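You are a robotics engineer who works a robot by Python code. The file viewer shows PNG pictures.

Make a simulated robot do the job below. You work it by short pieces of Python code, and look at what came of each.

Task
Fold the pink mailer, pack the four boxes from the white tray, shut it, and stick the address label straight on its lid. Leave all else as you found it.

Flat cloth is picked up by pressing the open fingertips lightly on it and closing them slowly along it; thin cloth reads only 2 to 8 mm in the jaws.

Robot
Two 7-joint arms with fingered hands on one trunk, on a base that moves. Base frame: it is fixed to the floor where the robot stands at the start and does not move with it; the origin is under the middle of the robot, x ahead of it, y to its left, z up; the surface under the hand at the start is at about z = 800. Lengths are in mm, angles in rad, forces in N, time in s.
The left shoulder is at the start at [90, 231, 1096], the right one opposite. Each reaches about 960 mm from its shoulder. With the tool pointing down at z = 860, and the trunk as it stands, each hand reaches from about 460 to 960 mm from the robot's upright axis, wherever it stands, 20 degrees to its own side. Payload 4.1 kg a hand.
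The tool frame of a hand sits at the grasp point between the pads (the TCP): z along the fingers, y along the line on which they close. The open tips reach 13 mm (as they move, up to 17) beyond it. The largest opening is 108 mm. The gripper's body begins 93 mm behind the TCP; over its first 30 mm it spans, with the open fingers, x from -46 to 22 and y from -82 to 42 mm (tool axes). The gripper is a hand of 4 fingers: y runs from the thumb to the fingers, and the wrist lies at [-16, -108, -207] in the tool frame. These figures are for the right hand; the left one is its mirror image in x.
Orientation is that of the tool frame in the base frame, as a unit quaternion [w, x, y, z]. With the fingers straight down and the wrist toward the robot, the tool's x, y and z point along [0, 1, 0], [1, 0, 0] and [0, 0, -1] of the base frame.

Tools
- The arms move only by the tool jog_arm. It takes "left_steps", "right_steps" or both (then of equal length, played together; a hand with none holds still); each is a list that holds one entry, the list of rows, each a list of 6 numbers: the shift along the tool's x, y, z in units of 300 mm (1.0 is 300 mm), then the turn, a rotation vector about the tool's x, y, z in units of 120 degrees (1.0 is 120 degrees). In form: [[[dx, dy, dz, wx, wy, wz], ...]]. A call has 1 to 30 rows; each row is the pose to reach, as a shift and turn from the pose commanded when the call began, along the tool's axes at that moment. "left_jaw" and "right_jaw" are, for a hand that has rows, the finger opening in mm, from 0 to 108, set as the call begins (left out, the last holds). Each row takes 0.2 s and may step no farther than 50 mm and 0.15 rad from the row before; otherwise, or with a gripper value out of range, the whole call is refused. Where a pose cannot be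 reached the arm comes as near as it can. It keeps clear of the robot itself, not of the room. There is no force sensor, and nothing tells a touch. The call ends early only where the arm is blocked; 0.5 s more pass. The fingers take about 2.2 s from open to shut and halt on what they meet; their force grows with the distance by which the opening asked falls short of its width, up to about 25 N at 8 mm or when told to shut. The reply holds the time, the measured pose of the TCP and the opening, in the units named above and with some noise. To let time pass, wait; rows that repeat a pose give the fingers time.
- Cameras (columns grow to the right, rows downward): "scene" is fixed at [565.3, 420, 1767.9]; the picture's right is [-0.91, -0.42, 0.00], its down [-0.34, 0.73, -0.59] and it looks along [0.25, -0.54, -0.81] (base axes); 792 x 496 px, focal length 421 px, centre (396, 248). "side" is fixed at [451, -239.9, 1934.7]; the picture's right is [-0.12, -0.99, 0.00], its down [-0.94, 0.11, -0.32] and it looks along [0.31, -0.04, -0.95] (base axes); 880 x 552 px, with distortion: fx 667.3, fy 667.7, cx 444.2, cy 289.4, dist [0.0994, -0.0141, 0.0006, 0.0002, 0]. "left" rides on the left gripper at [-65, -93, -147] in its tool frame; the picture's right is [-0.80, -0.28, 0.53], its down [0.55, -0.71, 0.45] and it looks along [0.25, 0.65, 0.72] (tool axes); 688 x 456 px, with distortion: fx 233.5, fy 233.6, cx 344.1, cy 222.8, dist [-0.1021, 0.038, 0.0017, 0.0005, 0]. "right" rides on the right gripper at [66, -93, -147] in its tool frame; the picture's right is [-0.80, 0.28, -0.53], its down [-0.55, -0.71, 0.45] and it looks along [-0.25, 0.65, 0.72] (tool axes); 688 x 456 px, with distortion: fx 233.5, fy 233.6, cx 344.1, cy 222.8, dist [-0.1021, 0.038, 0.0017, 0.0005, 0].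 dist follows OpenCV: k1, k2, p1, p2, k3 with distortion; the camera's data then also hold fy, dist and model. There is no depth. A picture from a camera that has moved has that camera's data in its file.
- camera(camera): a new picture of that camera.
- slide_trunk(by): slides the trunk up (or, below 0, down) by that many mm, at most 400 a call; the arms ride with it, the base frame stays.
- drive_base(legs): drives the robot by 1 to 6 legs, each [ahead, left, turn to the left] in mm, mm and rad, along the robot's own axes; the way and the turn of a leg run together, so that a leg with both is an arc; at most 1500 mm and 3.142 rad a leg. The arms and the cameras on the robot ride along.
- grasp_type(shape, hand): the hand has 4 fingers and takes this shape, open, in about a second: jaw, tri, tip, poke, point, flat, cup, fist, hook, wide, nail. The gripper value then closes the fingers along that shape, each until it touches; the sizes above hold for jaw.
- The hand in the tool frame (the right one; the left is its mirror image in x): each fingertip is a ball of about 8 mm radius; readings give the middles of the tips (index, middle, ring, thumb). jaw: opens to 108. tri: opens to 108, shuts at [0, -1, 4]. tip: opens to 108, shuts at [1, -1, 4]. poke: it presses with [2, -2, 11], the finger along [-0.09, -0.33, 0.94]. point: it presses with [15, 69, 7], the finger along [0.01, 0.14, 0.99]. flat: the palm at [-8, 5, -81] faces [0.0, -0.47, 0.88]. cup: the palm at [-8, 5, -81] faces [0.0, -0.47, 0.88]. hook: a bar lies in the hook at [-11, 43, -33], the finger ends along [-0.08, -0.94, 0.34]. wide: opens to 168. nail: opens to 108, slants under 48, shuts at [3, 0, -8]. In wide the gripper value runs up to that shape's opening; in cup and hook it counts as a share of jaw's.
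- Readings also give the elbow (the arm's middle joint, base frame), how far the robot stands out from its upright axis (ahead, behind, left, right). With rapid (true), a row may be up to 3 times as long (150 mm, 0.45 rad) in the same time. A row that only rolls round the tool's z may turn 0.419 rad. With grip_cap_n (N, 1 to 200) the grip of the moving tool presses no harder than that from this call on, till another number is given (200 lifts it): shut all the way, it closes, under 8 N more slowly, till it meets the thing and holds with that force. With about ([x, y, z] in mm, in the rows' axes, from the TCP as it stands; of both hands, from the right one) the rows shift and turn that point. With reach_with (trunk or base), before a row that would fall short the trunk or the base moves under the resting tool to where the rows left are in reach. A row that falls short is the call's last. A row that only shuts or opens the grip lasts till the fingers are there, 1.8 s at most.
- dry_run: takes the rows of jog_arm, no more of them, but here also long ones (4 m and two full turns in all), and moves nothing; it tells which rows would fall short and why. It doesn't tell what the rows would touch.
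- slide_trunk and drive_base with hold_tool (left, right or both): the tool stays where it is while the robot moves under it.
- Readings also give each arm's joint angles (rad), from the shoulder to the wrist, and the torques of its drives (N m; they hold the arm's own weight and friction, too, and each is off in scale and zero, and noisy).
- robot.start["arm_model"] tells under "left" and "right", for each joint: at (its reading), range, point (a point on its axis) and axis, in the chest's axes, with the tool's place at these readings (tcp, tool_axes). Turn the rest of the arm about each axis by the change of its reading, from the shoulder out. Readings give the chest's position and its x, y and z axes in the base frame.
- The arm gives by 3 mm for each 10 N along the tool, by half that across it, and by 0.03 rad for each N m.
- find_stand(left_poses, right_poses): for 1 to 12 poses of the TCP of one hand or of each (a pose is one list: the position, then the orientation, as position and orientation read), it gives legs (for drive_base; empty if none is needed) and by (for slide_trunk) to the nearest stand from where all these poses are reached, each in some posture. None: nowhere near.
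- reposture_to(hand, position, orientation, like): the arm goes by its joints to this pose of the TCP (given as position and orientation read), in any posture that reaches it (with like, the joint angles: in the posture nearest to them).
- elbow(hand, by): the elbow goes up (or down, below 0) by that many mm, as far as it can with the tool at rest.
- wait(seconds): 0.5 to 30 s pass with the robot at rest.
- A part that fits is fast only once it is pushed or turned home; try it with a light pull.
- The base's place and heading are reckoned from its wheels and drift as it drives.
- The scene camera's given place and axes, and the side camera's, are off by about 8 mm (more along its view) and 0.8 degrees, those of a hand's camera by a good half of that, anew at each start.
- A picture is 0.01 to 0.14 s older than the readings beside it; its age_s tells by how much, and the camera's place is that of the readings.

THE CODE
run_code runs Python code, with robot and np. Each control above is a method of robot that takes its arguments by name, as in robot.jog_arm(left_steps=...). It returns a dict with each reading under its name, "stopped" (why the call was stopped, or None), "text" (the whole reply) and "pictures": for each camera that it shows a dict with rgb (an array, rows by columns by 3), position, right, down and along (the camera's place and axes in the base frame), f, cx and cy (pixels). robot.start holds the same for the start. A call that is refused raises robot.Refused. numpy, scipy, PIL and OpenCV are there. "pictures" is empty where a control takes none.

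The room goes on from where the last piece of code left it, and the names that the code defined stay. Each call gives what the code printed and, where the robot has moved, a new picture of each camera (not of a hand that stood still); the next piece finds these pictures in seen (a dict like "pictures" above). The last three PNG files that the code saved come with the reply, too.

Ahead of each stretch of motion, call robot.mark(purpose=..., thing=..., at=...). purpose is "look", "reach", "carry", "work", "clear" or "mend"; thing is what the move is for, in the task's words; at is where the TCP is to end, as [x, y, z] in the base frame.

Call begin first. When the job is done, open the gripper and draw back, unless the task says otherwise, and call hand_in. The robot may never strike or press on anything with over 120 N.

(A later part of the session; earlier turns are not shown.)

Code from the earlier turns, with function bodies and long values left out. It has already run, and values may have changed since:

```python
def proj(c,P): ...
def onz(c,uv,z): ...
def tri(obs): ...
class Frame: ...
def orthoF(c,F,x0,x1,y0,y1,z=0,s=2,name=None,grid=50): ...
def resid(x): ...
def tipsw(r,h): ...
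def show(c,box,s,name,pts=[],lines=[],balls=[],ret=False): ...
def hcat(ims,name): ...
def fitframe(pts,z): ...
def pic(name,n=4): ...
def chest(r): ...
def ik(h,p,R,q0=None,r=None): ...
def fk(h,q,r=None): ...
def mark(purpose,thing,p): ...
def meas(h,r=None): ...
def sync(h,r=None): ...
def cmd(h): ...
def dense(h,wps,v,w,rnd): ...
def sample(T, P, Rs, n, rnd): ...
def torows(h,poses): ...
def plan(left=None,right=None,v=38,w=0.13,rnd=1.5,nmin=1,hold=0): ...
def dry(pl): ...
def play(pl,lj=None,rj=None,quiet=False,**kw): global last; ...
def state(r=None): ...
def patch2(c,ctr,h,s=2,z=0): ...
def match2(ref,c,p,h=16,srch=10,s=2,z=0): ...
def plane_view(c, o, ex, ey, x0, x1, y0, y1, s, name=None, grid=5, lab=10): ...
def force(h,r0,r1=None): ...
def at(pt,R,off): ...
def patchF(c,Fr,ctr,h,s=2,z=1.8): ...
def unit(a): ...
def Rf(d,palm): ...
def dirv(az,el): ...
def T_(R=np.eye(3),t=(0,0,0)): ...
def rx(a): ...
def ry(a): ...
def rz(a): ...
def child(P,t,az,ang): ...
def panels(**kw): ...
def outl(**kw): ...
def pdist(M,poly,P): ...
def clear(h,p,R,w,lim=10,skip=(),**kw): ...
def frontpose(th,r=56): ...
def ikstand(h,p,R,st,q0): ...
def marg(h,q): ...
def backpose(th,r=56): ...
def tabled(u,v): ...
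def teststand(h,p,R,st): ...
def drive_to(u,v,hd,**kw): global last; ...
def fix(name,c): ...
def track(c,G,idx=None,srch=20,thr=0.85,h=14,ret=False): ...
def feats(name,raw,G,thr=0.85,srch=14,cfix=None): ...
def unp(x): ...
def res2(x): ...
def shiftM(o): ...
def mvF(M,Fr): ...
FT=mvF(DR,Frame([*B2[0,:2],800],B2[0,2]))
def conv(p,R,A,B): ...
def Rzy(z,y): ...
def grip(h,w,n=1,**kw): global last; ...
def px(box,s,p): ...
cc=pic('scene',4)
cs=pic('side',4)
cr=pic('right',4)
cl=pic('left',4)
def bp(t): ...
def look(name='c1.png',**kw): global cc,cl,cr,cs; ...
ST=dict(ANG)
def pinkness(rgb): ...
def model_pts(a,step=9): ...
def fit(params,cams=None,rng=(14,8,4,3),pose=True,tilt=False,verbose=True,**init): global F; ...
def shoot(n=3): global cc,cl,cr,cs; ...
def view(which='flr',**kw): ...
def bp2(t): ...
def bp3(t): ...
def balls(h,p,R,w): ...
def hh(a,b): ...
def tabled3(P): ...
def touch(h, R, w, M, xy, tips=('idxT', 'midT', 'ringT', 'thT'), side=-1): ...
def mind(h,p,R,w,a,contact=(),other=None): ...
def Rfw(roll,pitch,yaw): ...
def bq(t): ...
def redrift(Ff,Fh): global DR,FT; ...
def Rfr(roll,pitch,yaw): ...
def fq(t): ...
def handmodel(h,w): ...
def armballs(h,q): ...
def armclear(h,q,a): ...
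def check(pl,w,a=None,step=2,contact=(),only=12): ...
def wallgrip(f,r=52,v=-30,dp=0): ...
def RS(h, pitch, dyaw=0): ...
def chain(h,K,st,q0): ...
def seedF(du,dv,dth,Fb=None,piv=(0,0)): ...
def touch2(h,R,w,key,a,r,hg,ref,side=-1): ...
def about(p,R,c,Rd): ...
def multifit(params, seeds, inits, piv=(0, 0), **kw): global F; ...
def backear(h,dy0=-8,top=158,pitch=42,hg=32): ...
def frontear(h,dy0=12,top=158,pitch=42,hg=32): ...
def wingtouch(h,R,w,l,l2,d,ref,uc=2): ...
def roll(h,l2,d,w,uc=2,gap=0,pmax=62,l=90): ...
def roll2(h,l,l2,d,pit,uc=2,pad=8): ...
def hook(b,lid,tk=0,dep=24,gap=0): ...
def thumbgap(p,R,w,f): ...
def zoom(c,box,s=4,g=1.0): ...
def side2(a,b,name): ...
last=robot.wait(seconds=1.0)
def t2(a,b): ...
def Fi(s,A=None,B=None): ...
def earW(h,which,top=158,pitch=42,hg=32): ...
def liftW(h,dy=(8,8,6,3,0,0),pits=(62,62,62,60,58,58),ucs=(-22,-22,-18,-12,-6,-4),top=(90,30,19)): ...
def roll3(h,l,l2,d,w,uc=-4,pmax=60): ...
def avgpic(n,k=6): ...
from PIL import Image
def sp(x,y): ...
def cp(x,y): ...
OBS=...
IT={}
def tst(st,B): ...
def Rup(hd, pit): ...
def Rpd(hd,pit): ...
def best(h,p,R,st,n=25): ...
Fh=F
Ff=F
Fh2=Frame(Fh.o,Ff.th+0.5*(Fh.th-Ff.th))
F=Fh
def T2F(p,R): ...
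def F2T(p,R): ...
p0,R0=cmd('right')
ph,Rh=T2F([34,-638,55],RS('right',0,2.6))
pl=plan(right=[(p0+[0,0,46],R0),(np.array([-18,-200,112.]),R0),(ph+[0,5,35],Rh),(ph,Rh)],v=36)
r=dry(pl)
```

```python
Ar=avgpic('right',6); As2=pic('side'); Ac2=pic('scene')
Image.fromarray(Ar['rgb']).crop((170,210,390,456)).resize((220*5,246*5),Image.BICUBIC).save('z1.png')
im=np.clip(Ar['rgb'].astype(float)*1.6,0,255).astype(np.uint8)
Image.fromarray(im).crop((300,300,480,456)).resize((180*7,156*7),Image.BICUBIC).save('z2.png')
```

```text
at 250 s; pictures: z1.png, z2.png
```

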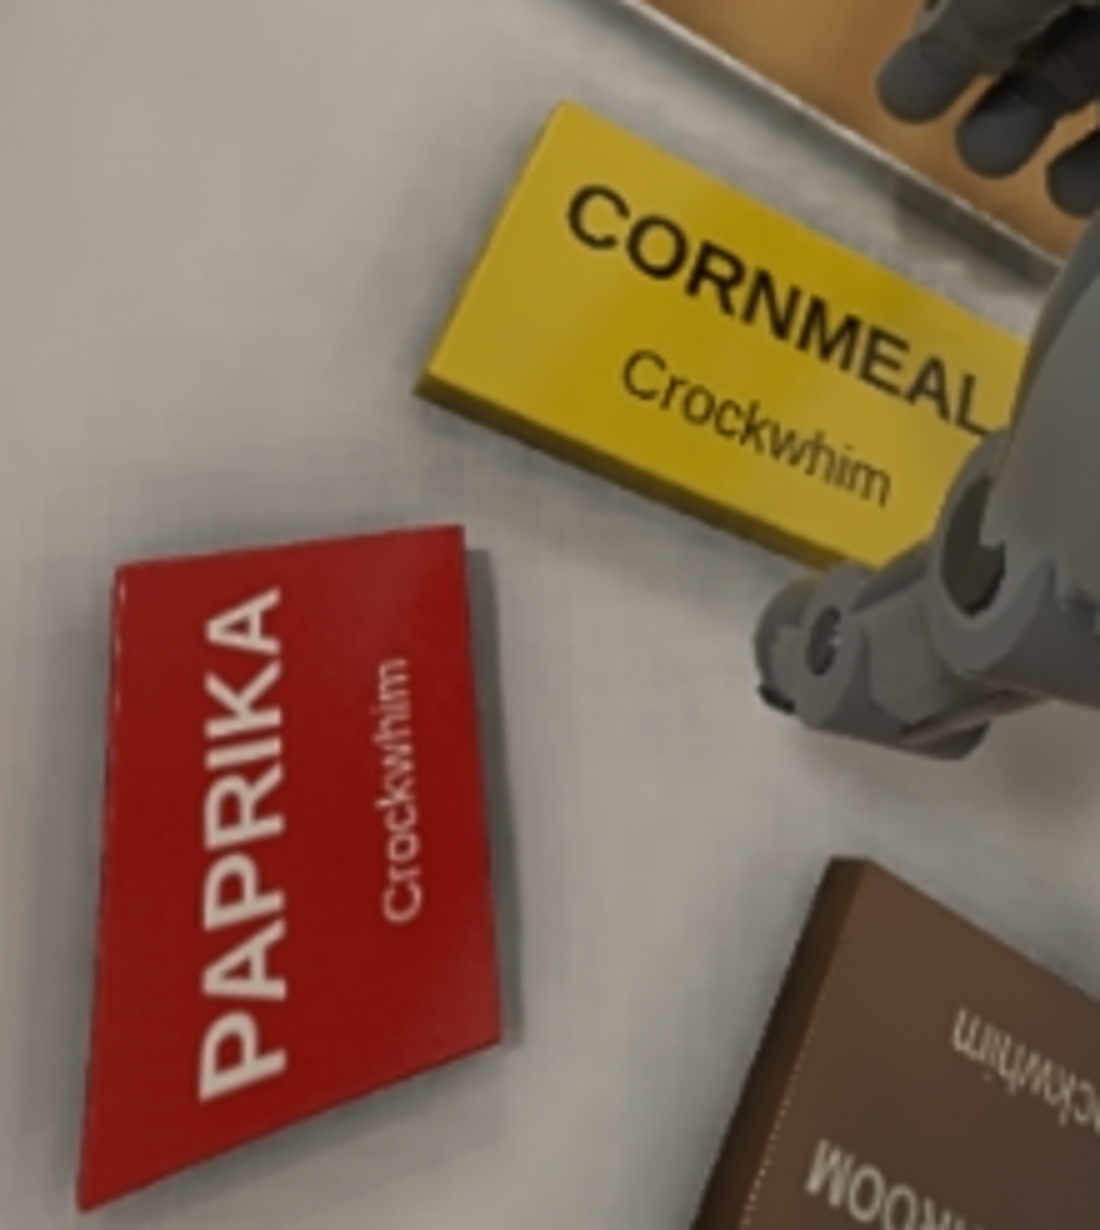

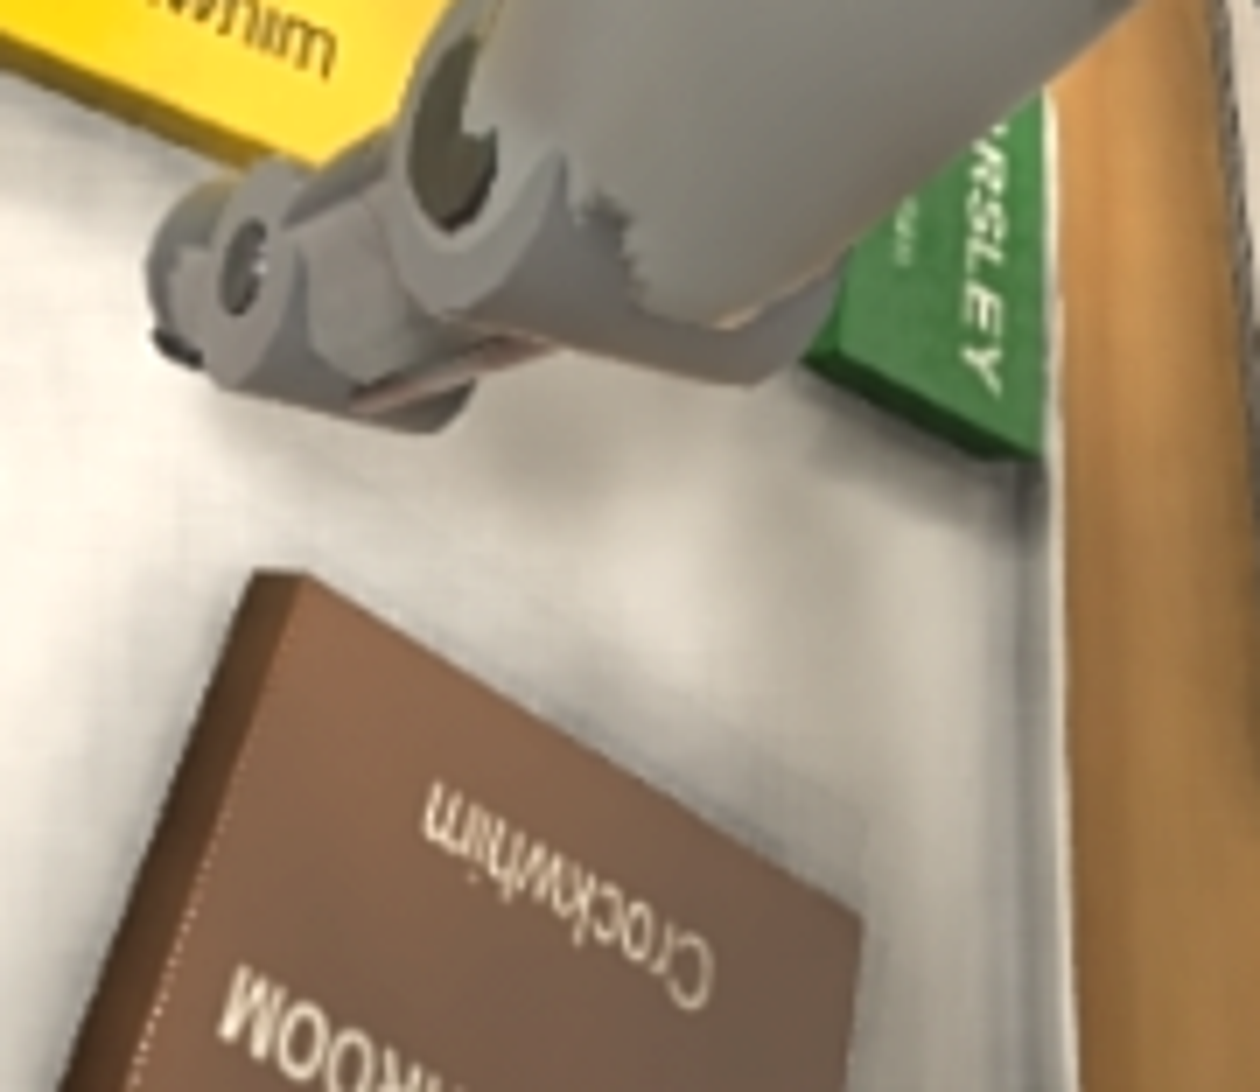

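```python
def r1(x,y): return (170+x/5-0.5,210+y/5-0.5)
def r2(x,y): return (300+x/7-0.5,300+y/7-0.5)
RO={('corn',3):r1(566,98),('corn',2):r1(427,373),('papr',3):r1(117,566),('papr',0):r1(463,524),('papr',1):r1(500,1041),('papr',2):r1(81,1214),
    ('mush',3):r2(305,571),('mush',0):r2(864,918),('pars',2):r2(832,345),('pars',1):r2(1041,457)}
for (k,i),uv in RO.items():
    a,b=OBS[k]
    o=tri([(As2,sp(*a[i])),(Ac2,cp(*b[i])),(Ar,uv)])
    print(k,i,'all',np.round(FT.l(o[0]),1),'fixed',np.round(IT[k][i],1),'hand z14',np.round(FT.l(onz(Ar,uv,814))[:2],1),'z18',np.round(FT.l(onz(Ar,uv,818))[:2],1))
def thick(top,bot,zt):
    P=onz(Ar,top,800+zt)
    hs=np.arange(4,30,0.25); e=[np.linalg.norm(proj(Ar,P-[0,0,h])-bot) for h in hs]
    return hs[np.argmin(e)],round(min(e),2)
print('corn',thick(r1(427,373),r1(414,392),16),'mush',thick(r2(305,571),r2(253,573),16),'pars',thick(r2(832,345),r2(803,358),16),thick(r2(1041,457),r2(972,459),16))
print(FT.l(Ar['position']))
```

```text
corn 3 all [ -21.1 -612.5   16.5] fixed [ -20.1 -612.8   15.8] hand z14 [[ -22.6 -611.2   14. ]] z18 [[ -22.9 -613.7   18. ]]
corn 2 all [ -19.3 -666.8   14.9] fixed [ -18.  -667.5   13.6] hand z14 [[ -20.9 -666.6   14. ]] z18 [[ -21.2 -667.9   18. ]]
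papr 3 all [ -40.7 -706.3   15.1] fixed [ -38.6 -706.9   13.1] hand z14 [[ -44.1 -707.    14. ]] z18 [[ -43.9 -707.5   18. ]]
papr 0 all [  -2.3 -684.2   12.8] fixed [   0.5 -686.6    9. ] hand z14 [[  -5.9 -684.1   14. ]] z18 [[  -6.5 -685.1   18. ]]
papr 1 all [  29.9 -740.3   10.9] fixed [  31.3 -741.6    9.7] hand z14 [[  26.7 -739.4   14. ]] z18 [[  25.4 -739.2   18. ]]
papr 2 all [  -8.3 -760.7   17.5] fixed [  -6.8 -760.5   17.2] hand z14 [[ -10.8 -762.1   14. ]] z18 [[ -11.3 -761.4   18. ]]
mush 3 all [  76.5 -704.6   12.6] fixed [  76.7 -703.8   14.7] hand z14 [[  73.4 -704.8   14. ]] z18 [[  71.  -705.3   18. ]]
mush 0 all [ 164.6 -718.1   12.8] fixed [ 163.5 -716.1   16.4] hand z14 [[ 162.  -718.6   14. ]] z18 [[ 157.7 -718.8   18. ]]
pars 2 all [ 156.4 -654.1   11.3] fixed [ 157.1 -654.4   12.5] hand z14 [[ 150.6 -654.7   14. ]] z18 [[ 146.5 -656.3   18. ]]
pars 1 all [ 201.1 -655.9   11.7] fixed [ 201.1 -655.7   13.4] hand z14 [[ 195.8 -656.5   14. ]] z18 [[ 190.7 -658.1   18. ]]
corn (np.float64(10.5), np.float64(0.58)) mush (np.float64(11.5), np.float64(0.97)) pars (np.float64(5.75), np.float64(1.45)) (np.float64(13.0), np.float64(0.09))
[ -35.29 -727.66  196.55]
at 250 s; pictures: none, as the robot has not moved
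```

```python
orthoF(Ar,FT,-140,230,-820,-560,z=13,s=4,name='z1.png',grid=20)
Al=avgpic('left',6)
Image.fromarray(np.clip(Al['rgb']*1.3,0,255).astype(np.uint8)).crop((260,50,390,170)).resize((1170,1080),Image.BICUBIC).save('z2.png')
for uv in [r1(625,0),r1(1062,266)]:
    print([np.round(FT.l(onz(Ar,uv,800+z))[0][:2],1) if FT.l(onz(Ar,uv,800+z)).ndim>1 else np.round(FT.l(onz(Ar,uv,800+z))[:2],1) for z in (6,9,12,15)])
for uv in [sp(148,590),sp(95,880)]:
    print('side',np.round(FT.l(onz(As2,uv,810)),1))
```

```text
[array([ -21.4, -578.7]), array([ -21.6, -581. ]), array([ -21.9, -583.4]), array([ -22.1, -585.7])]
[array([  93.7, -578.5]), array([  91.7, -580.9]), array([  89.7, -583.2]), array([  87.7, -585.6])]
side [[ 135.8 -582.1   10. ]]
side [[   5.8 -584.8   10. ]]
at 250 s; pictures: z1.png, z2.png
```

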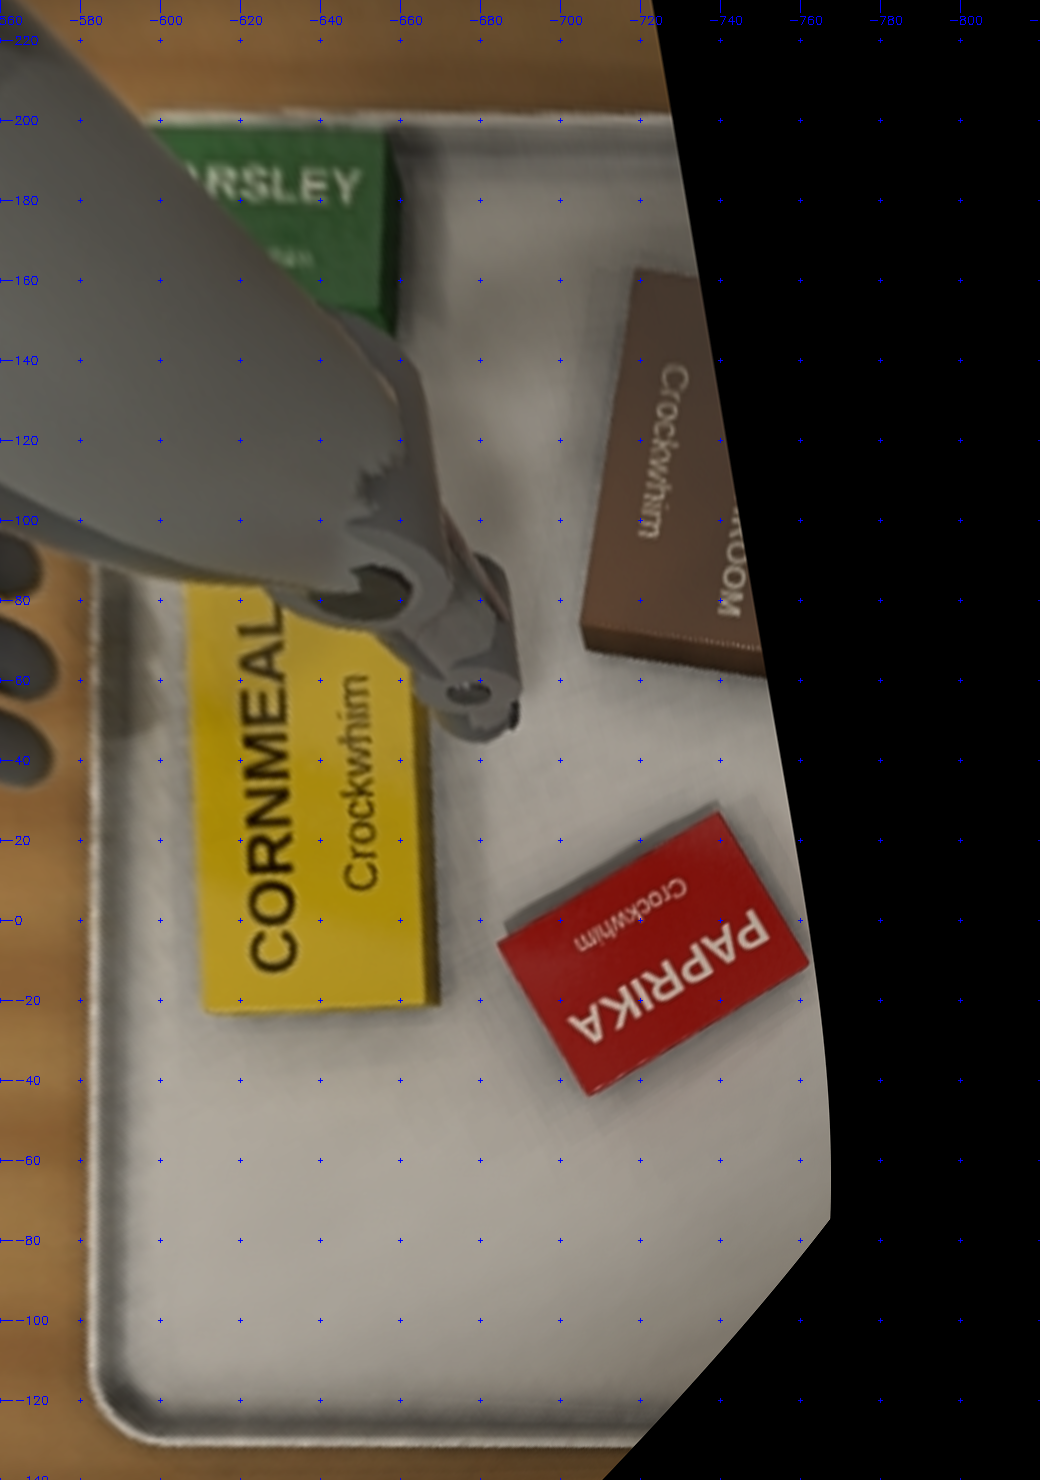

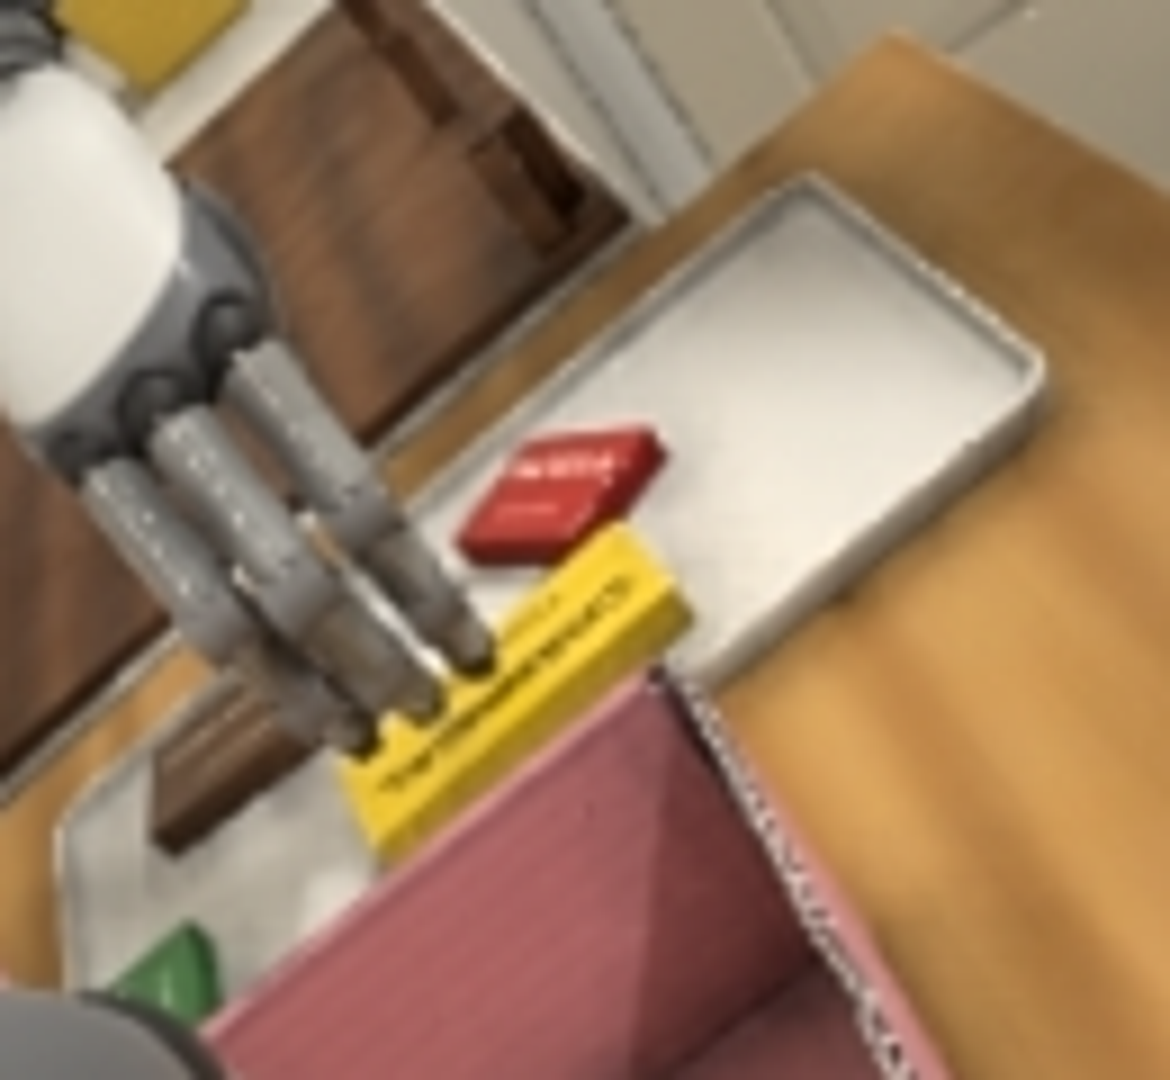

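```python
def offs(h):
    return meas(h)[0]-cmd(h)[0]
off=offs('right'); print(off)
pg,Rg=T2F([31,-640,16.3],RS('right',1.5,2.2))
pg=pg-off*np.array([1,1,1])
p0,R0=cmd('right')
pl={'right':[(p0+(pg-p0)*np.array([a,a,b]),Rg) for a,b in [(0.5,0.2),(0.9,0.45),(1,0.7),(1,0.9),(1,1)]]}
play(pl,rj=68,quiet=True); state(); print([np.round(FT.l(t),1) for t in tipsw(last,'right')])
shoot(); Image.fromarray(cr['rgb']).crop((200,140,480,420)).resize((1120,1120),Image.BICUBIC).save('z1.png')
Image.fromarray(np.clip(cl['rgb']*1.3,0,255).astype(np.uint8)).crop((260,70,370,170)).resize((990,900),Image.BICUBIC).save('z2.png')
```

```text
[ 0.99 -0.64 -2.  ]
left at [-38.7 192.7 138.1] off [ 0.1 -0.5  0. ] rot [0. 0. 0.] w 59.9 
   q [ 0.73  0.73 -0.43  1.96  1.5  -1.57 -0.54] tq [19.58  8.57  7.53  5.5  -0.33  0.55  0.23] 
   tips [[-9.3, 36.6, 4.0], [10.6, 38.0, 4.2], [28.0, 39.9, 0.6], [4.4, -38.7, 3.3]]
right at [ -27.   -298.01   17.4 ] off [ 0.64 -0.07 -0.9 ] rot [ 0.12  0.09 -0.13] w 66.4 
   q [ 0.7   1.17 -0.83  1.67  1.92 -1.11 -1.13] tq [17.52 13.18  9.66  3.22 -0.27  0.51 -0.01] 
   tips [[8.7, 40.5, 4.2], [-10.3, 42.0, 3.6], [-28.1, 41.8, 0.0], [-3.7, -42.7, 2.0]]
[array([  23.6, -598.5,   14.4]), array([  42.7, -597.8,   15. ]), array([  60.4, -598.8,   18.5]), array([  32.6, -682.2,   14.2])]
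at 251 s; pictures: scene, right, side, z1.png, z2.png
```

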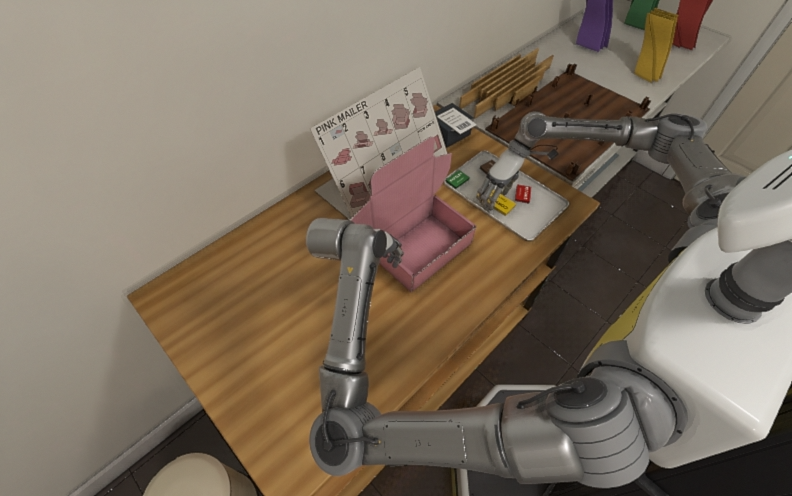

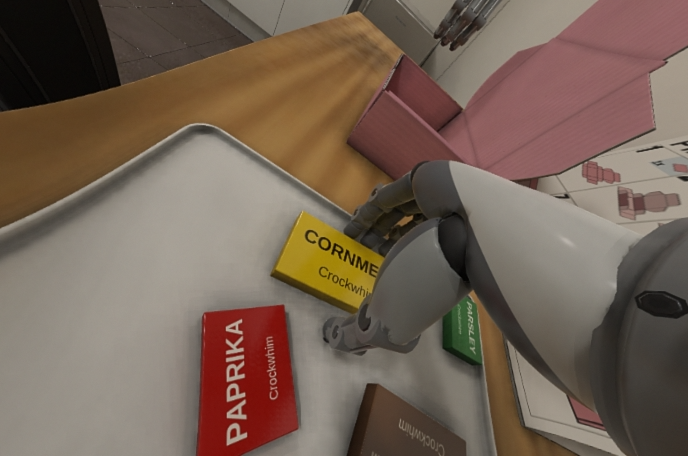

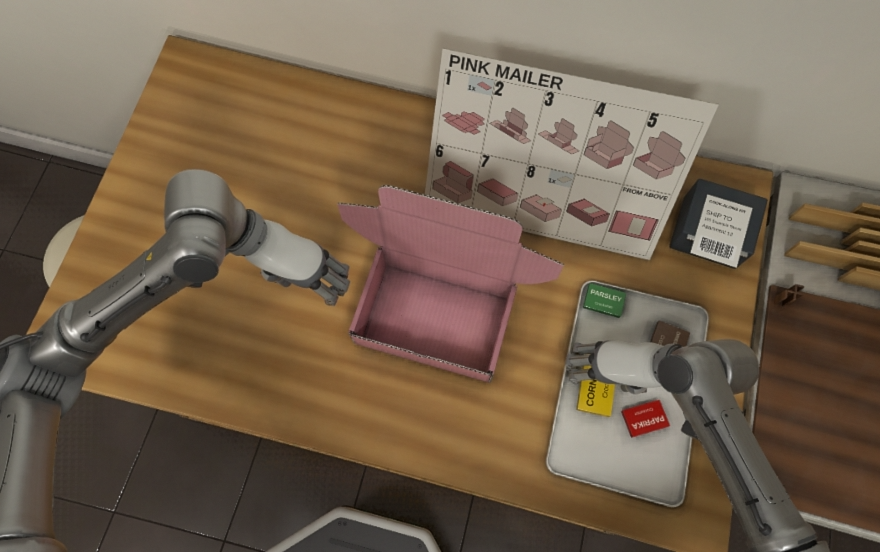

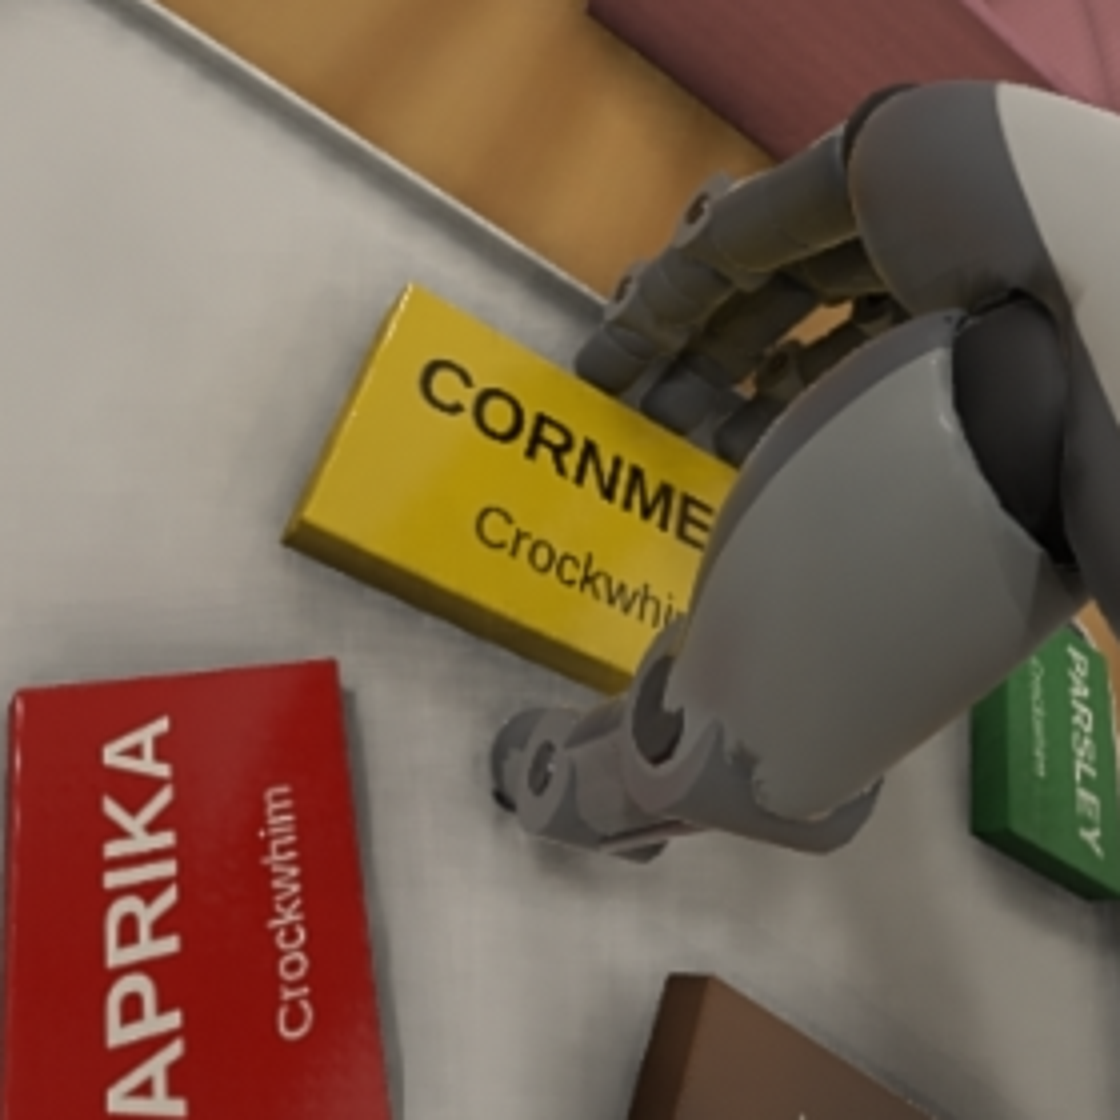

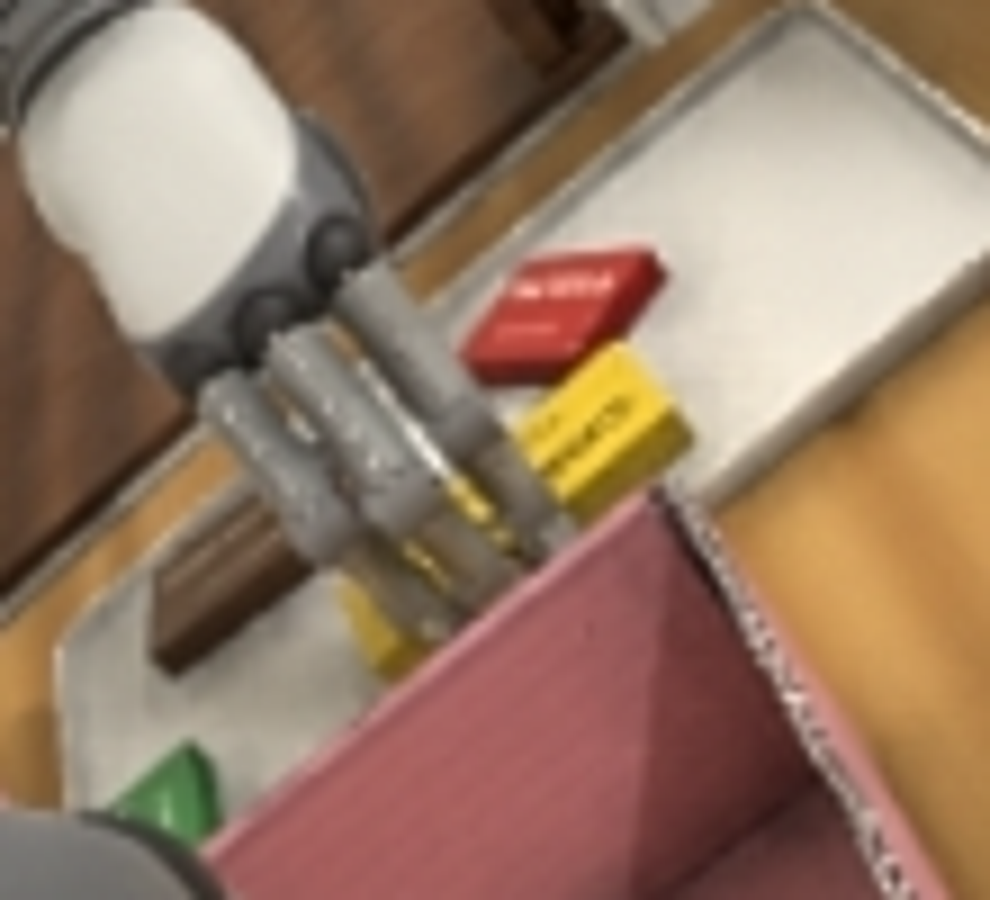

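```python
p0,R0=cmd('right')
play({'right':[(p0+[0,0,-3.2],R0)]},quiet=True); state()
grip('right',47); state(); print([np.round(FT.l(t),1) for t in tipsw(last,'right')])
shoot(); Image.fromarray(cr['rgb']).crop((200,140,480,420)).resize((1120,1120),Image.BICUBIC).save('z1.png')
```

```text
left at [-38.92 193.26 137.9 ] off [-0.13  0.05 -0.2 ] rot [0. 0. 0.] w 59.9 
   q [ 0.73  0.73 -0.43  1.96  1.5  -1.57 -0.54] tq [19.74  8.13  7.61  5.27 -0.29  0.55  0.24] 
   tips [[-9.3, 36.6, 4.0], [10.6, 38.0, 4.2], [28.0, 39.9, 0.6], [4.4, -38.7, 3.3]]
right at [ -27.26 -297.36   17.5 ] off [0.38 0.58 2.4 ] rot [-0.31 -0.11 -0.02] w 67.5 
   q [ 0.7   1.17 -0.83  1.68  1.91 -1.11 -1.13] tq [13.35 12.73  6.55  2.77 -0.24 -0.09  0.11] 
   tips [[8.7, 40.5, 4.2], [-10.3, 42.0, 3.6], [-28.1, 41.8, 0.0], [-3.8, -42.0, 3.7]]
left at [-38.96 192.81 138.2 ] off [-0.16 -0.39  0.1 ] rot [0. 0. 0.] w 59.9 
   q [ 0.73  0.73 -0.43  1.96  1.5  -1.57 -0.54] tq [19.84  8.59  7.73  5.5  -0.33  0.54  0.24] 
   tips [[-9.3, 36.6, 4.0], [10.6, 38.0, 4.2], [28.0, 39.9, 0.6], [4.4, -38.7, 3.3]]
right at [ -25.93 -299.3    16.8 ] off [ 1.71 -1.37  1.7 ] rot [-0.58  0.08 -0.13] w 48.7 
   q [ 0.7   1.18 -0.83  1.68  1.9  -1.11 -1.12] tq [14.11 10.53  7.23  3.74  0.43  0.4   0.01] 
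   tips [[8.9, 28.3, 3.8], [-9.1, 30.2, 4.1], [-28.3, 32.2, -0.7], [-4.4, -37.1, 2.4]]
[array([  24. , -612.1,   13.5]), array([  42. , -610.9,   13.2]), array([  61.3, -609.7,   18. ]), array([  34.6, -678. ,   13.8])]
at 253 s; pictures: scene, right, side, z1.png
```

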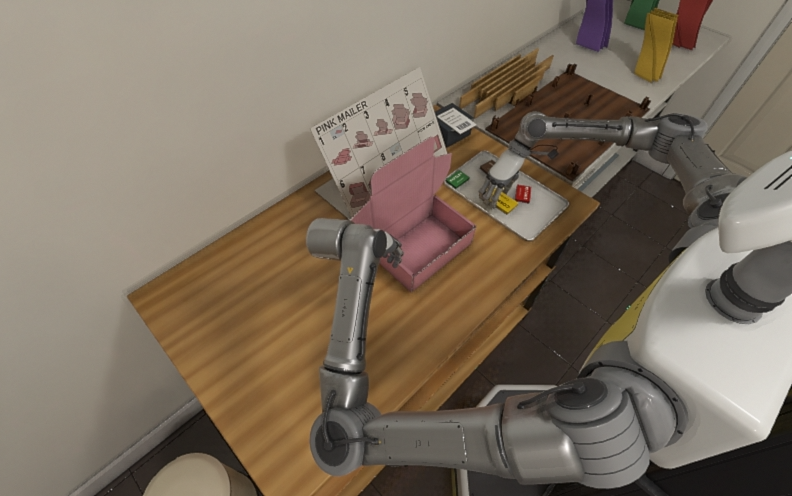

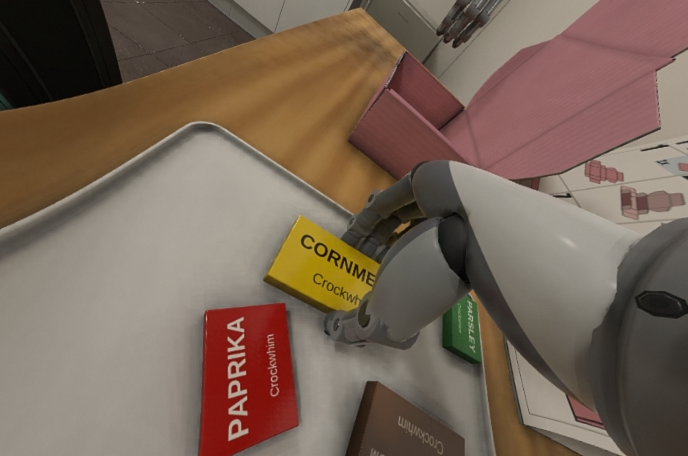

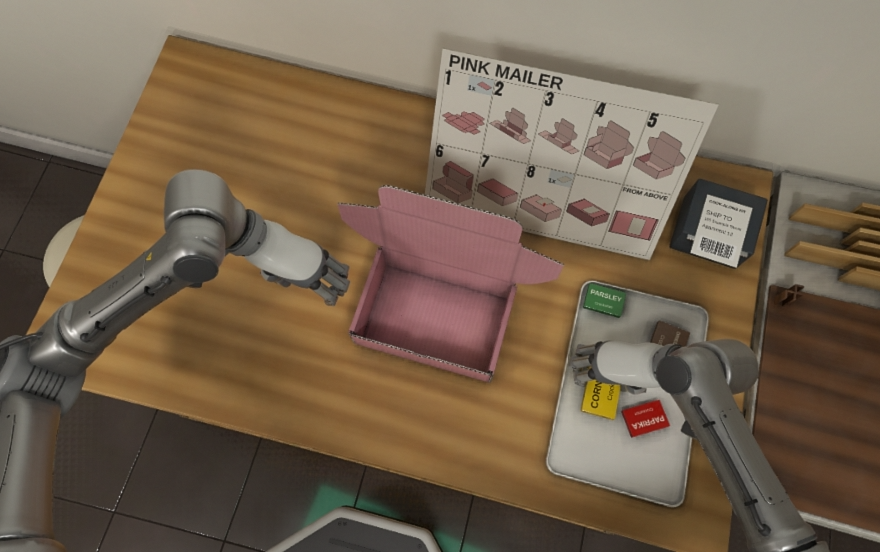

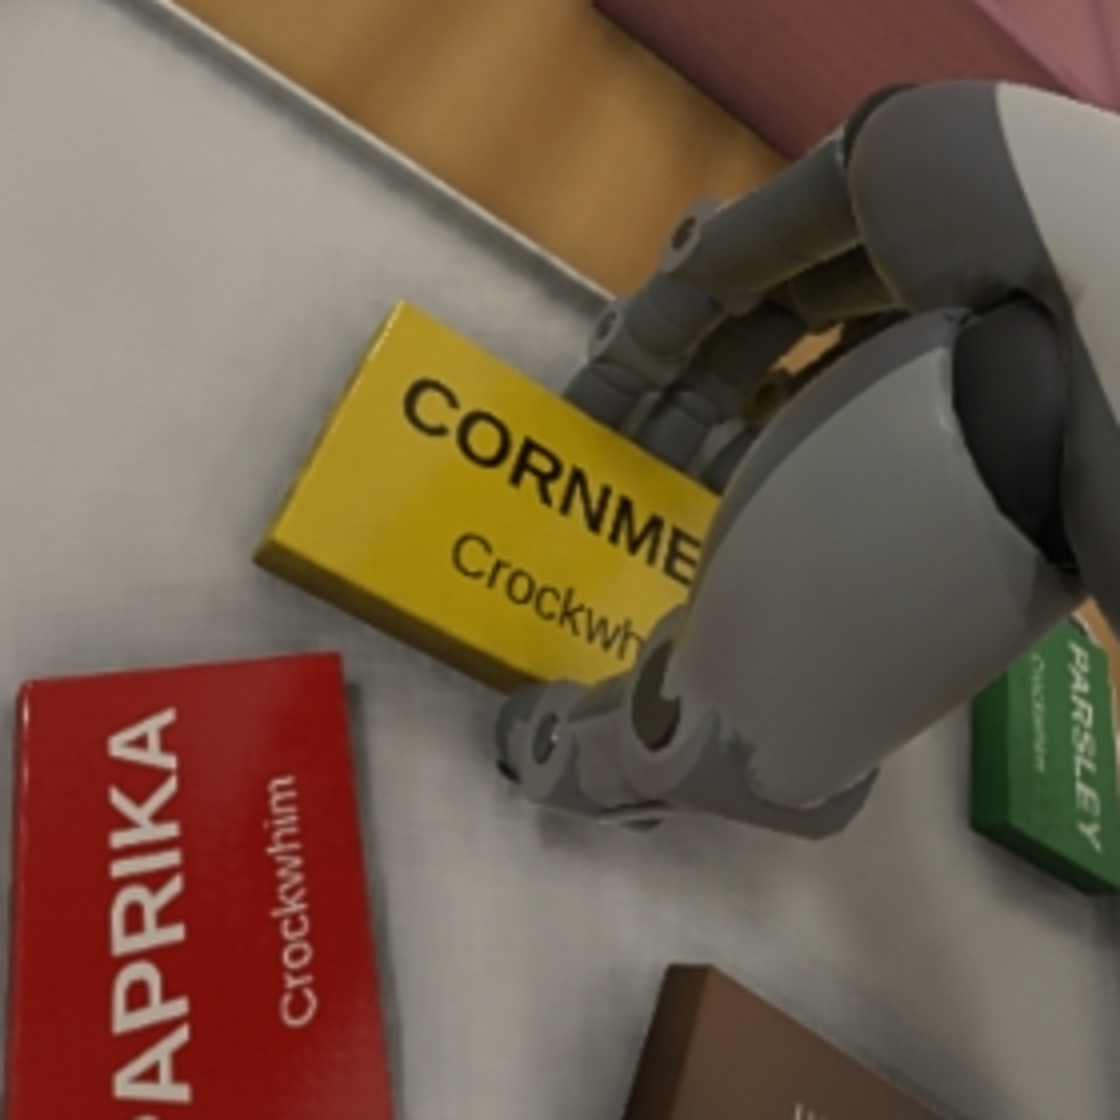

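```python
p0,R0=cmd('right')
pplace=np.array([5,43.,15])
mark('carry','cornmeal box',pplace)
play({'right':[(p0+[0,0,z],R0) for z in (5,13,25)]},quiet=True); state()
shoot(); Image.fromarray(cr['rgb']).crop((200,140,480,420)).resize((1120,1120),Image.BICUBIC).save('z1.png')
Image.fromarray(np.clip(cl['rgb']*1.3,0,255).astype(np.uint8)).crop((260,70,370,170)).resize((990,900),Image.BICUBIC).save('z2.png')
```

```text
left at [-38.72 193.02 137.9 ] off [ 0.08 -0.19 -0.2 ] rot [0. 0. 0.] w 59.9 
   q [ 0.72  0.73 -0.43  1.96  1.49 -1.57 -0.54] tq [19.79  8.15  7.72  5.49 -0.26  0.48  0.27] 
   tips [[-9.3, 36.6, 4.0], [10.6, 38.0, 4.2], [28.0, 39.9, 0.6], [4.4, -38.7, 3.3]]
right at [ -27.9  -296.33   38.9 ] off [-0.26  1.61 -1.2 ] rot [ 0.12  0.09 -0.02] w 49.4 
   q [ 0.72  1.21 -0.83  1.71  1.94 -1.12 -1.1 ] tq [17.18 13.09 11.02  2.97 -0.03  0.38 -0.04] 
   tips [[8.0, 29.0, 3.7], [-10.6, 30.9, 4.3], [-26.6, 31.0, 0.2], [-4.6, -36.7, 2.4]]
at 254 s; pictures: scene, right, side, z1.png, z2.png
```

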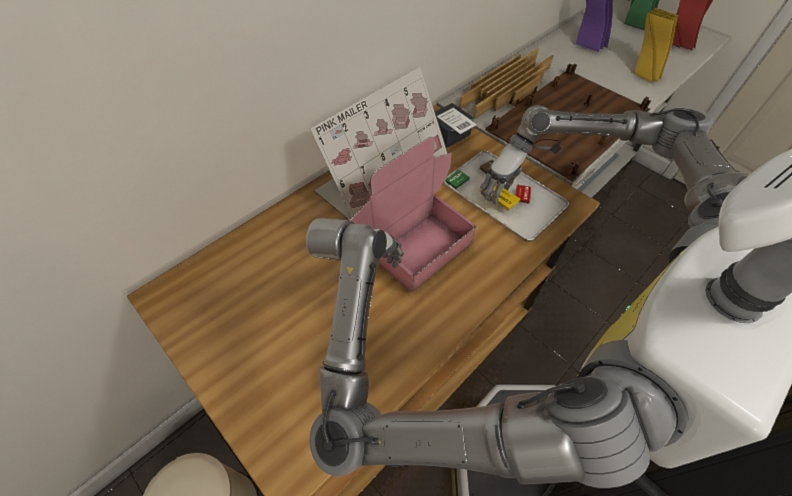

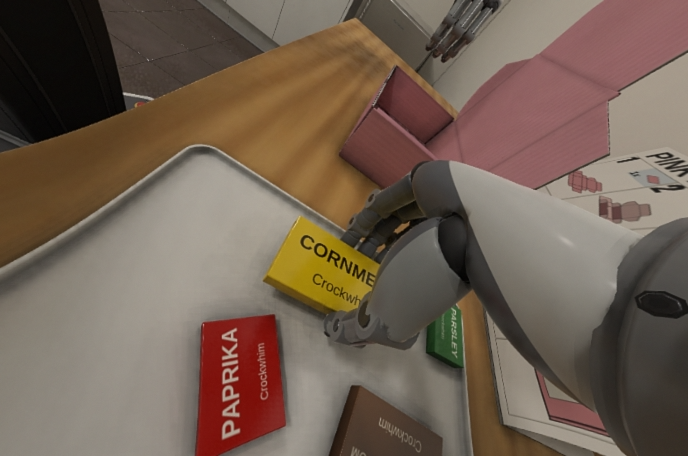

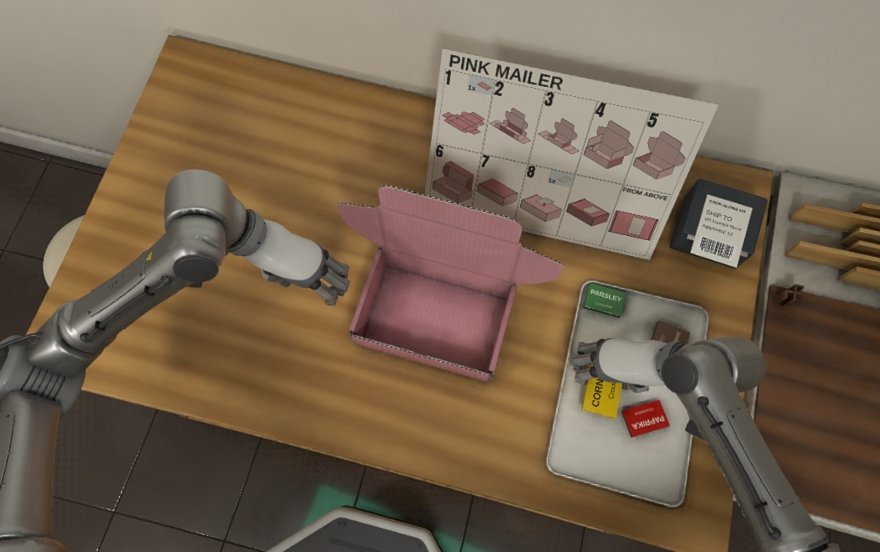

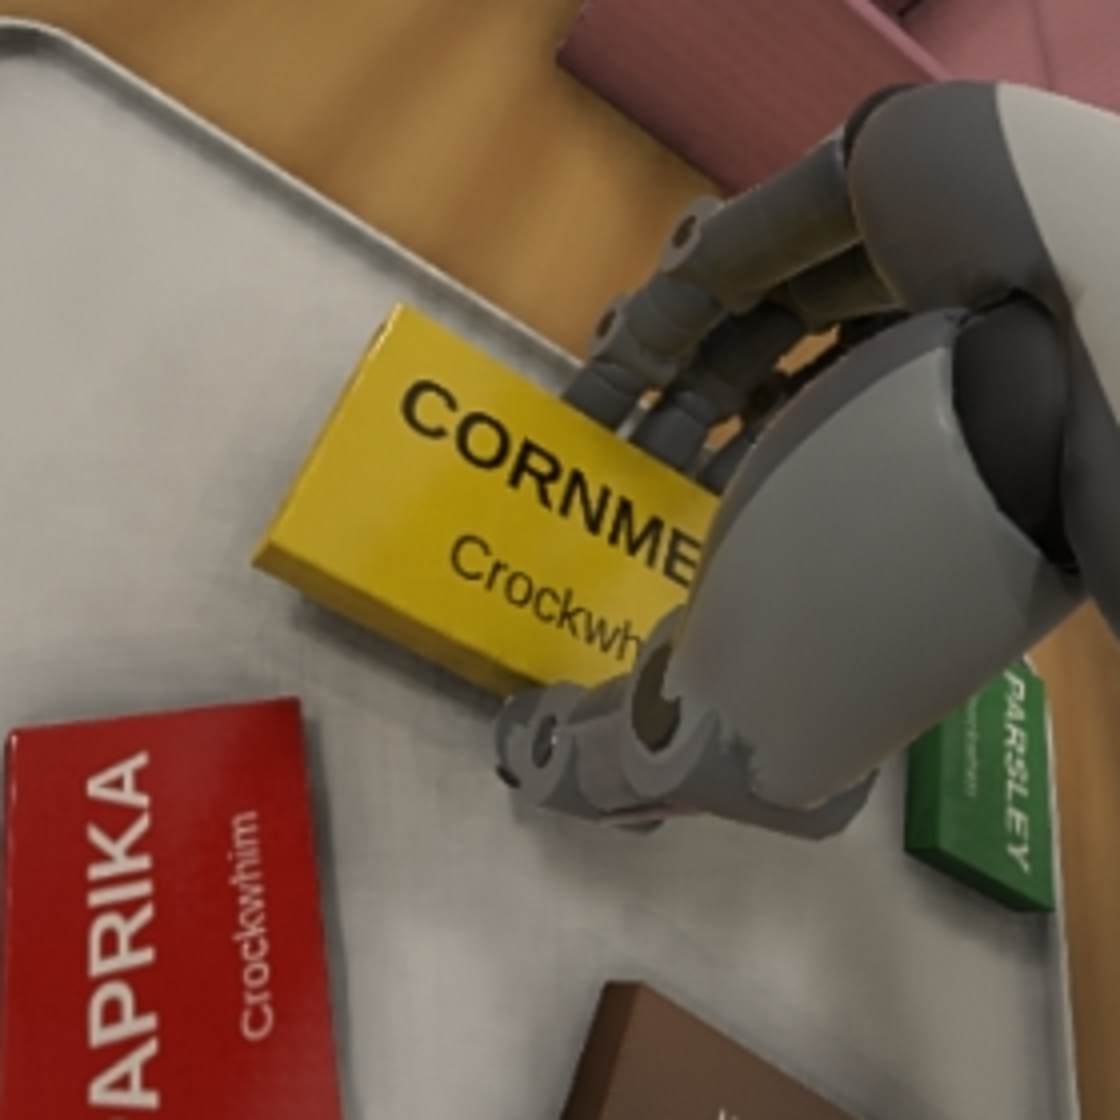

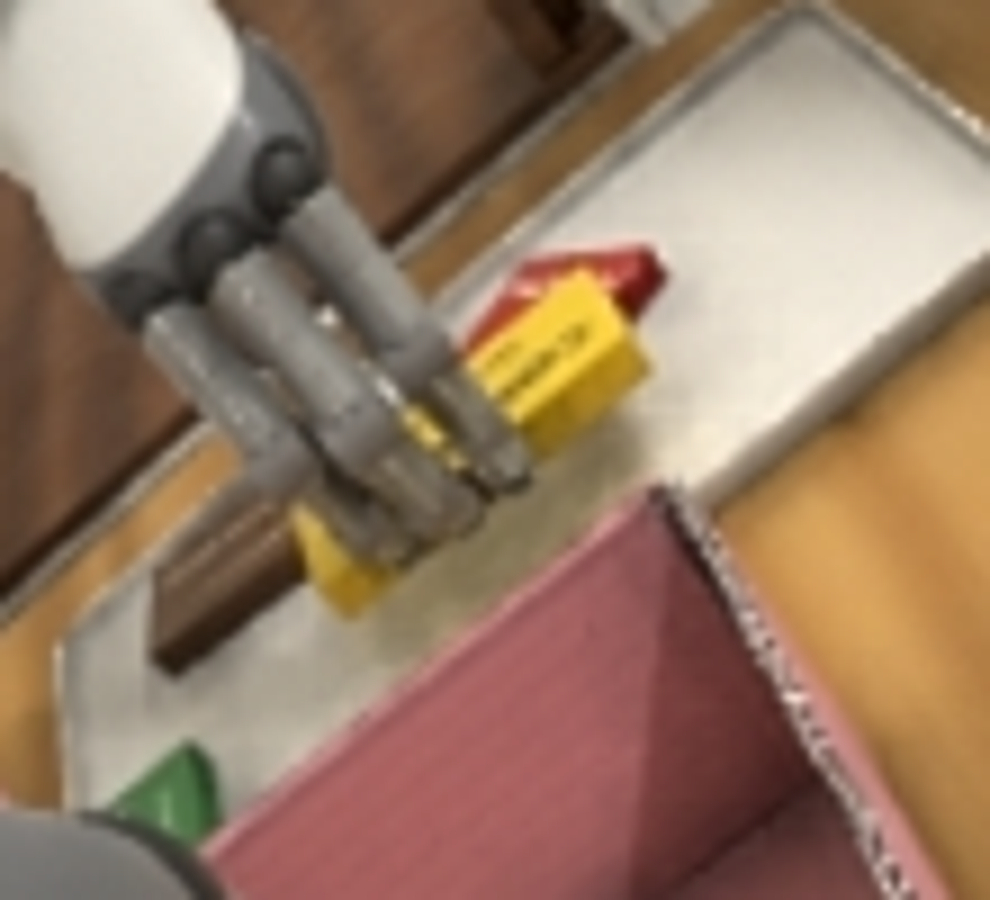

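```python
p0,R0=cmd('right')
Rp=RS('right',1.5,0)
off=np.array([0,0,-1.0])
pl=plan(right=[(np.array([-24,-255,100.]),R0),(np.array([-12,-150,116.]),Rp),(np.array([-2,-20,114.]),Rp),(np.array([4,41,80.]),Rp),(np.array([4,43,34.]),Rp,22),(np.array([4,43,15.3]),Rp,9)],v=38)
print(len(pl['right'])); check(pl,{'left':60,'right':52},step=1,only=18)
r=dry(pl); print(r['text'][:40])
if 'short' not in r['text']:
    play(pl,quiet=True); state(); shoot(); view()
```

```text
16
r 11 [ 4. 42. 58.] (12.2, 'mid2-li') 
r 12 [ 4. 43. 38.] (7.8, 'mid1-li') 
r 13 [ 4. 43. 26.] (7.5, 'mid1-li') 
r 14 [ 4. 43. 18.] (1.4, 'thT-base') 
r 15 [ 4. 43. 15.] (-1.6, 'thT-base') 
rows 16 every row is in reach
right fingertips at the last pose, as now bent (base frame): [[800.0, -176.0, 810.0], [817.0, -182.0, 810.0], [834.0, -188.0, 814.0], [786.0, -243.0, 810.0]]
every row is in reach
right fingertips a
left at [-39.11 195.56 138.4 ] off [-0.31  2.36  0.3 ] rot [-0.11 -0.02  0.02] w 59.9 
   q [ 0.72  0.73 -0.43  1.96  1.49 -1.56 -0.54] tq [20.02  8.15  7.66  5.49 -0.28  0.54  0.22] 
   tips [[-9.3, 36.6, 4.0], [10.6, 38.0, 4.2], [28.0, 39.9, 0.6], [4.4, -38.7, 3.3]]
right at [ 4.62 44.39 15.9 ] off [0.62 1.39 0.6 ] rot [-0.24  0.13  0.12] w 49.3 
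   q [ 1.    0.6  -1.1   1.65  1.45 -0.97 -0.49] tq [21.09  4.55  8.49  3.16 -1.02  0.83 -0.23] 
   tips [[8.0, 29.0, 3.7], [-9.3, 30.2, 3.9], [-27.5, 30.8, 0.6], [-4.6, -36.7, 2.4]]
at 258 s; pictures: scene, right, side, c1.png, c2.png, c3.png
```

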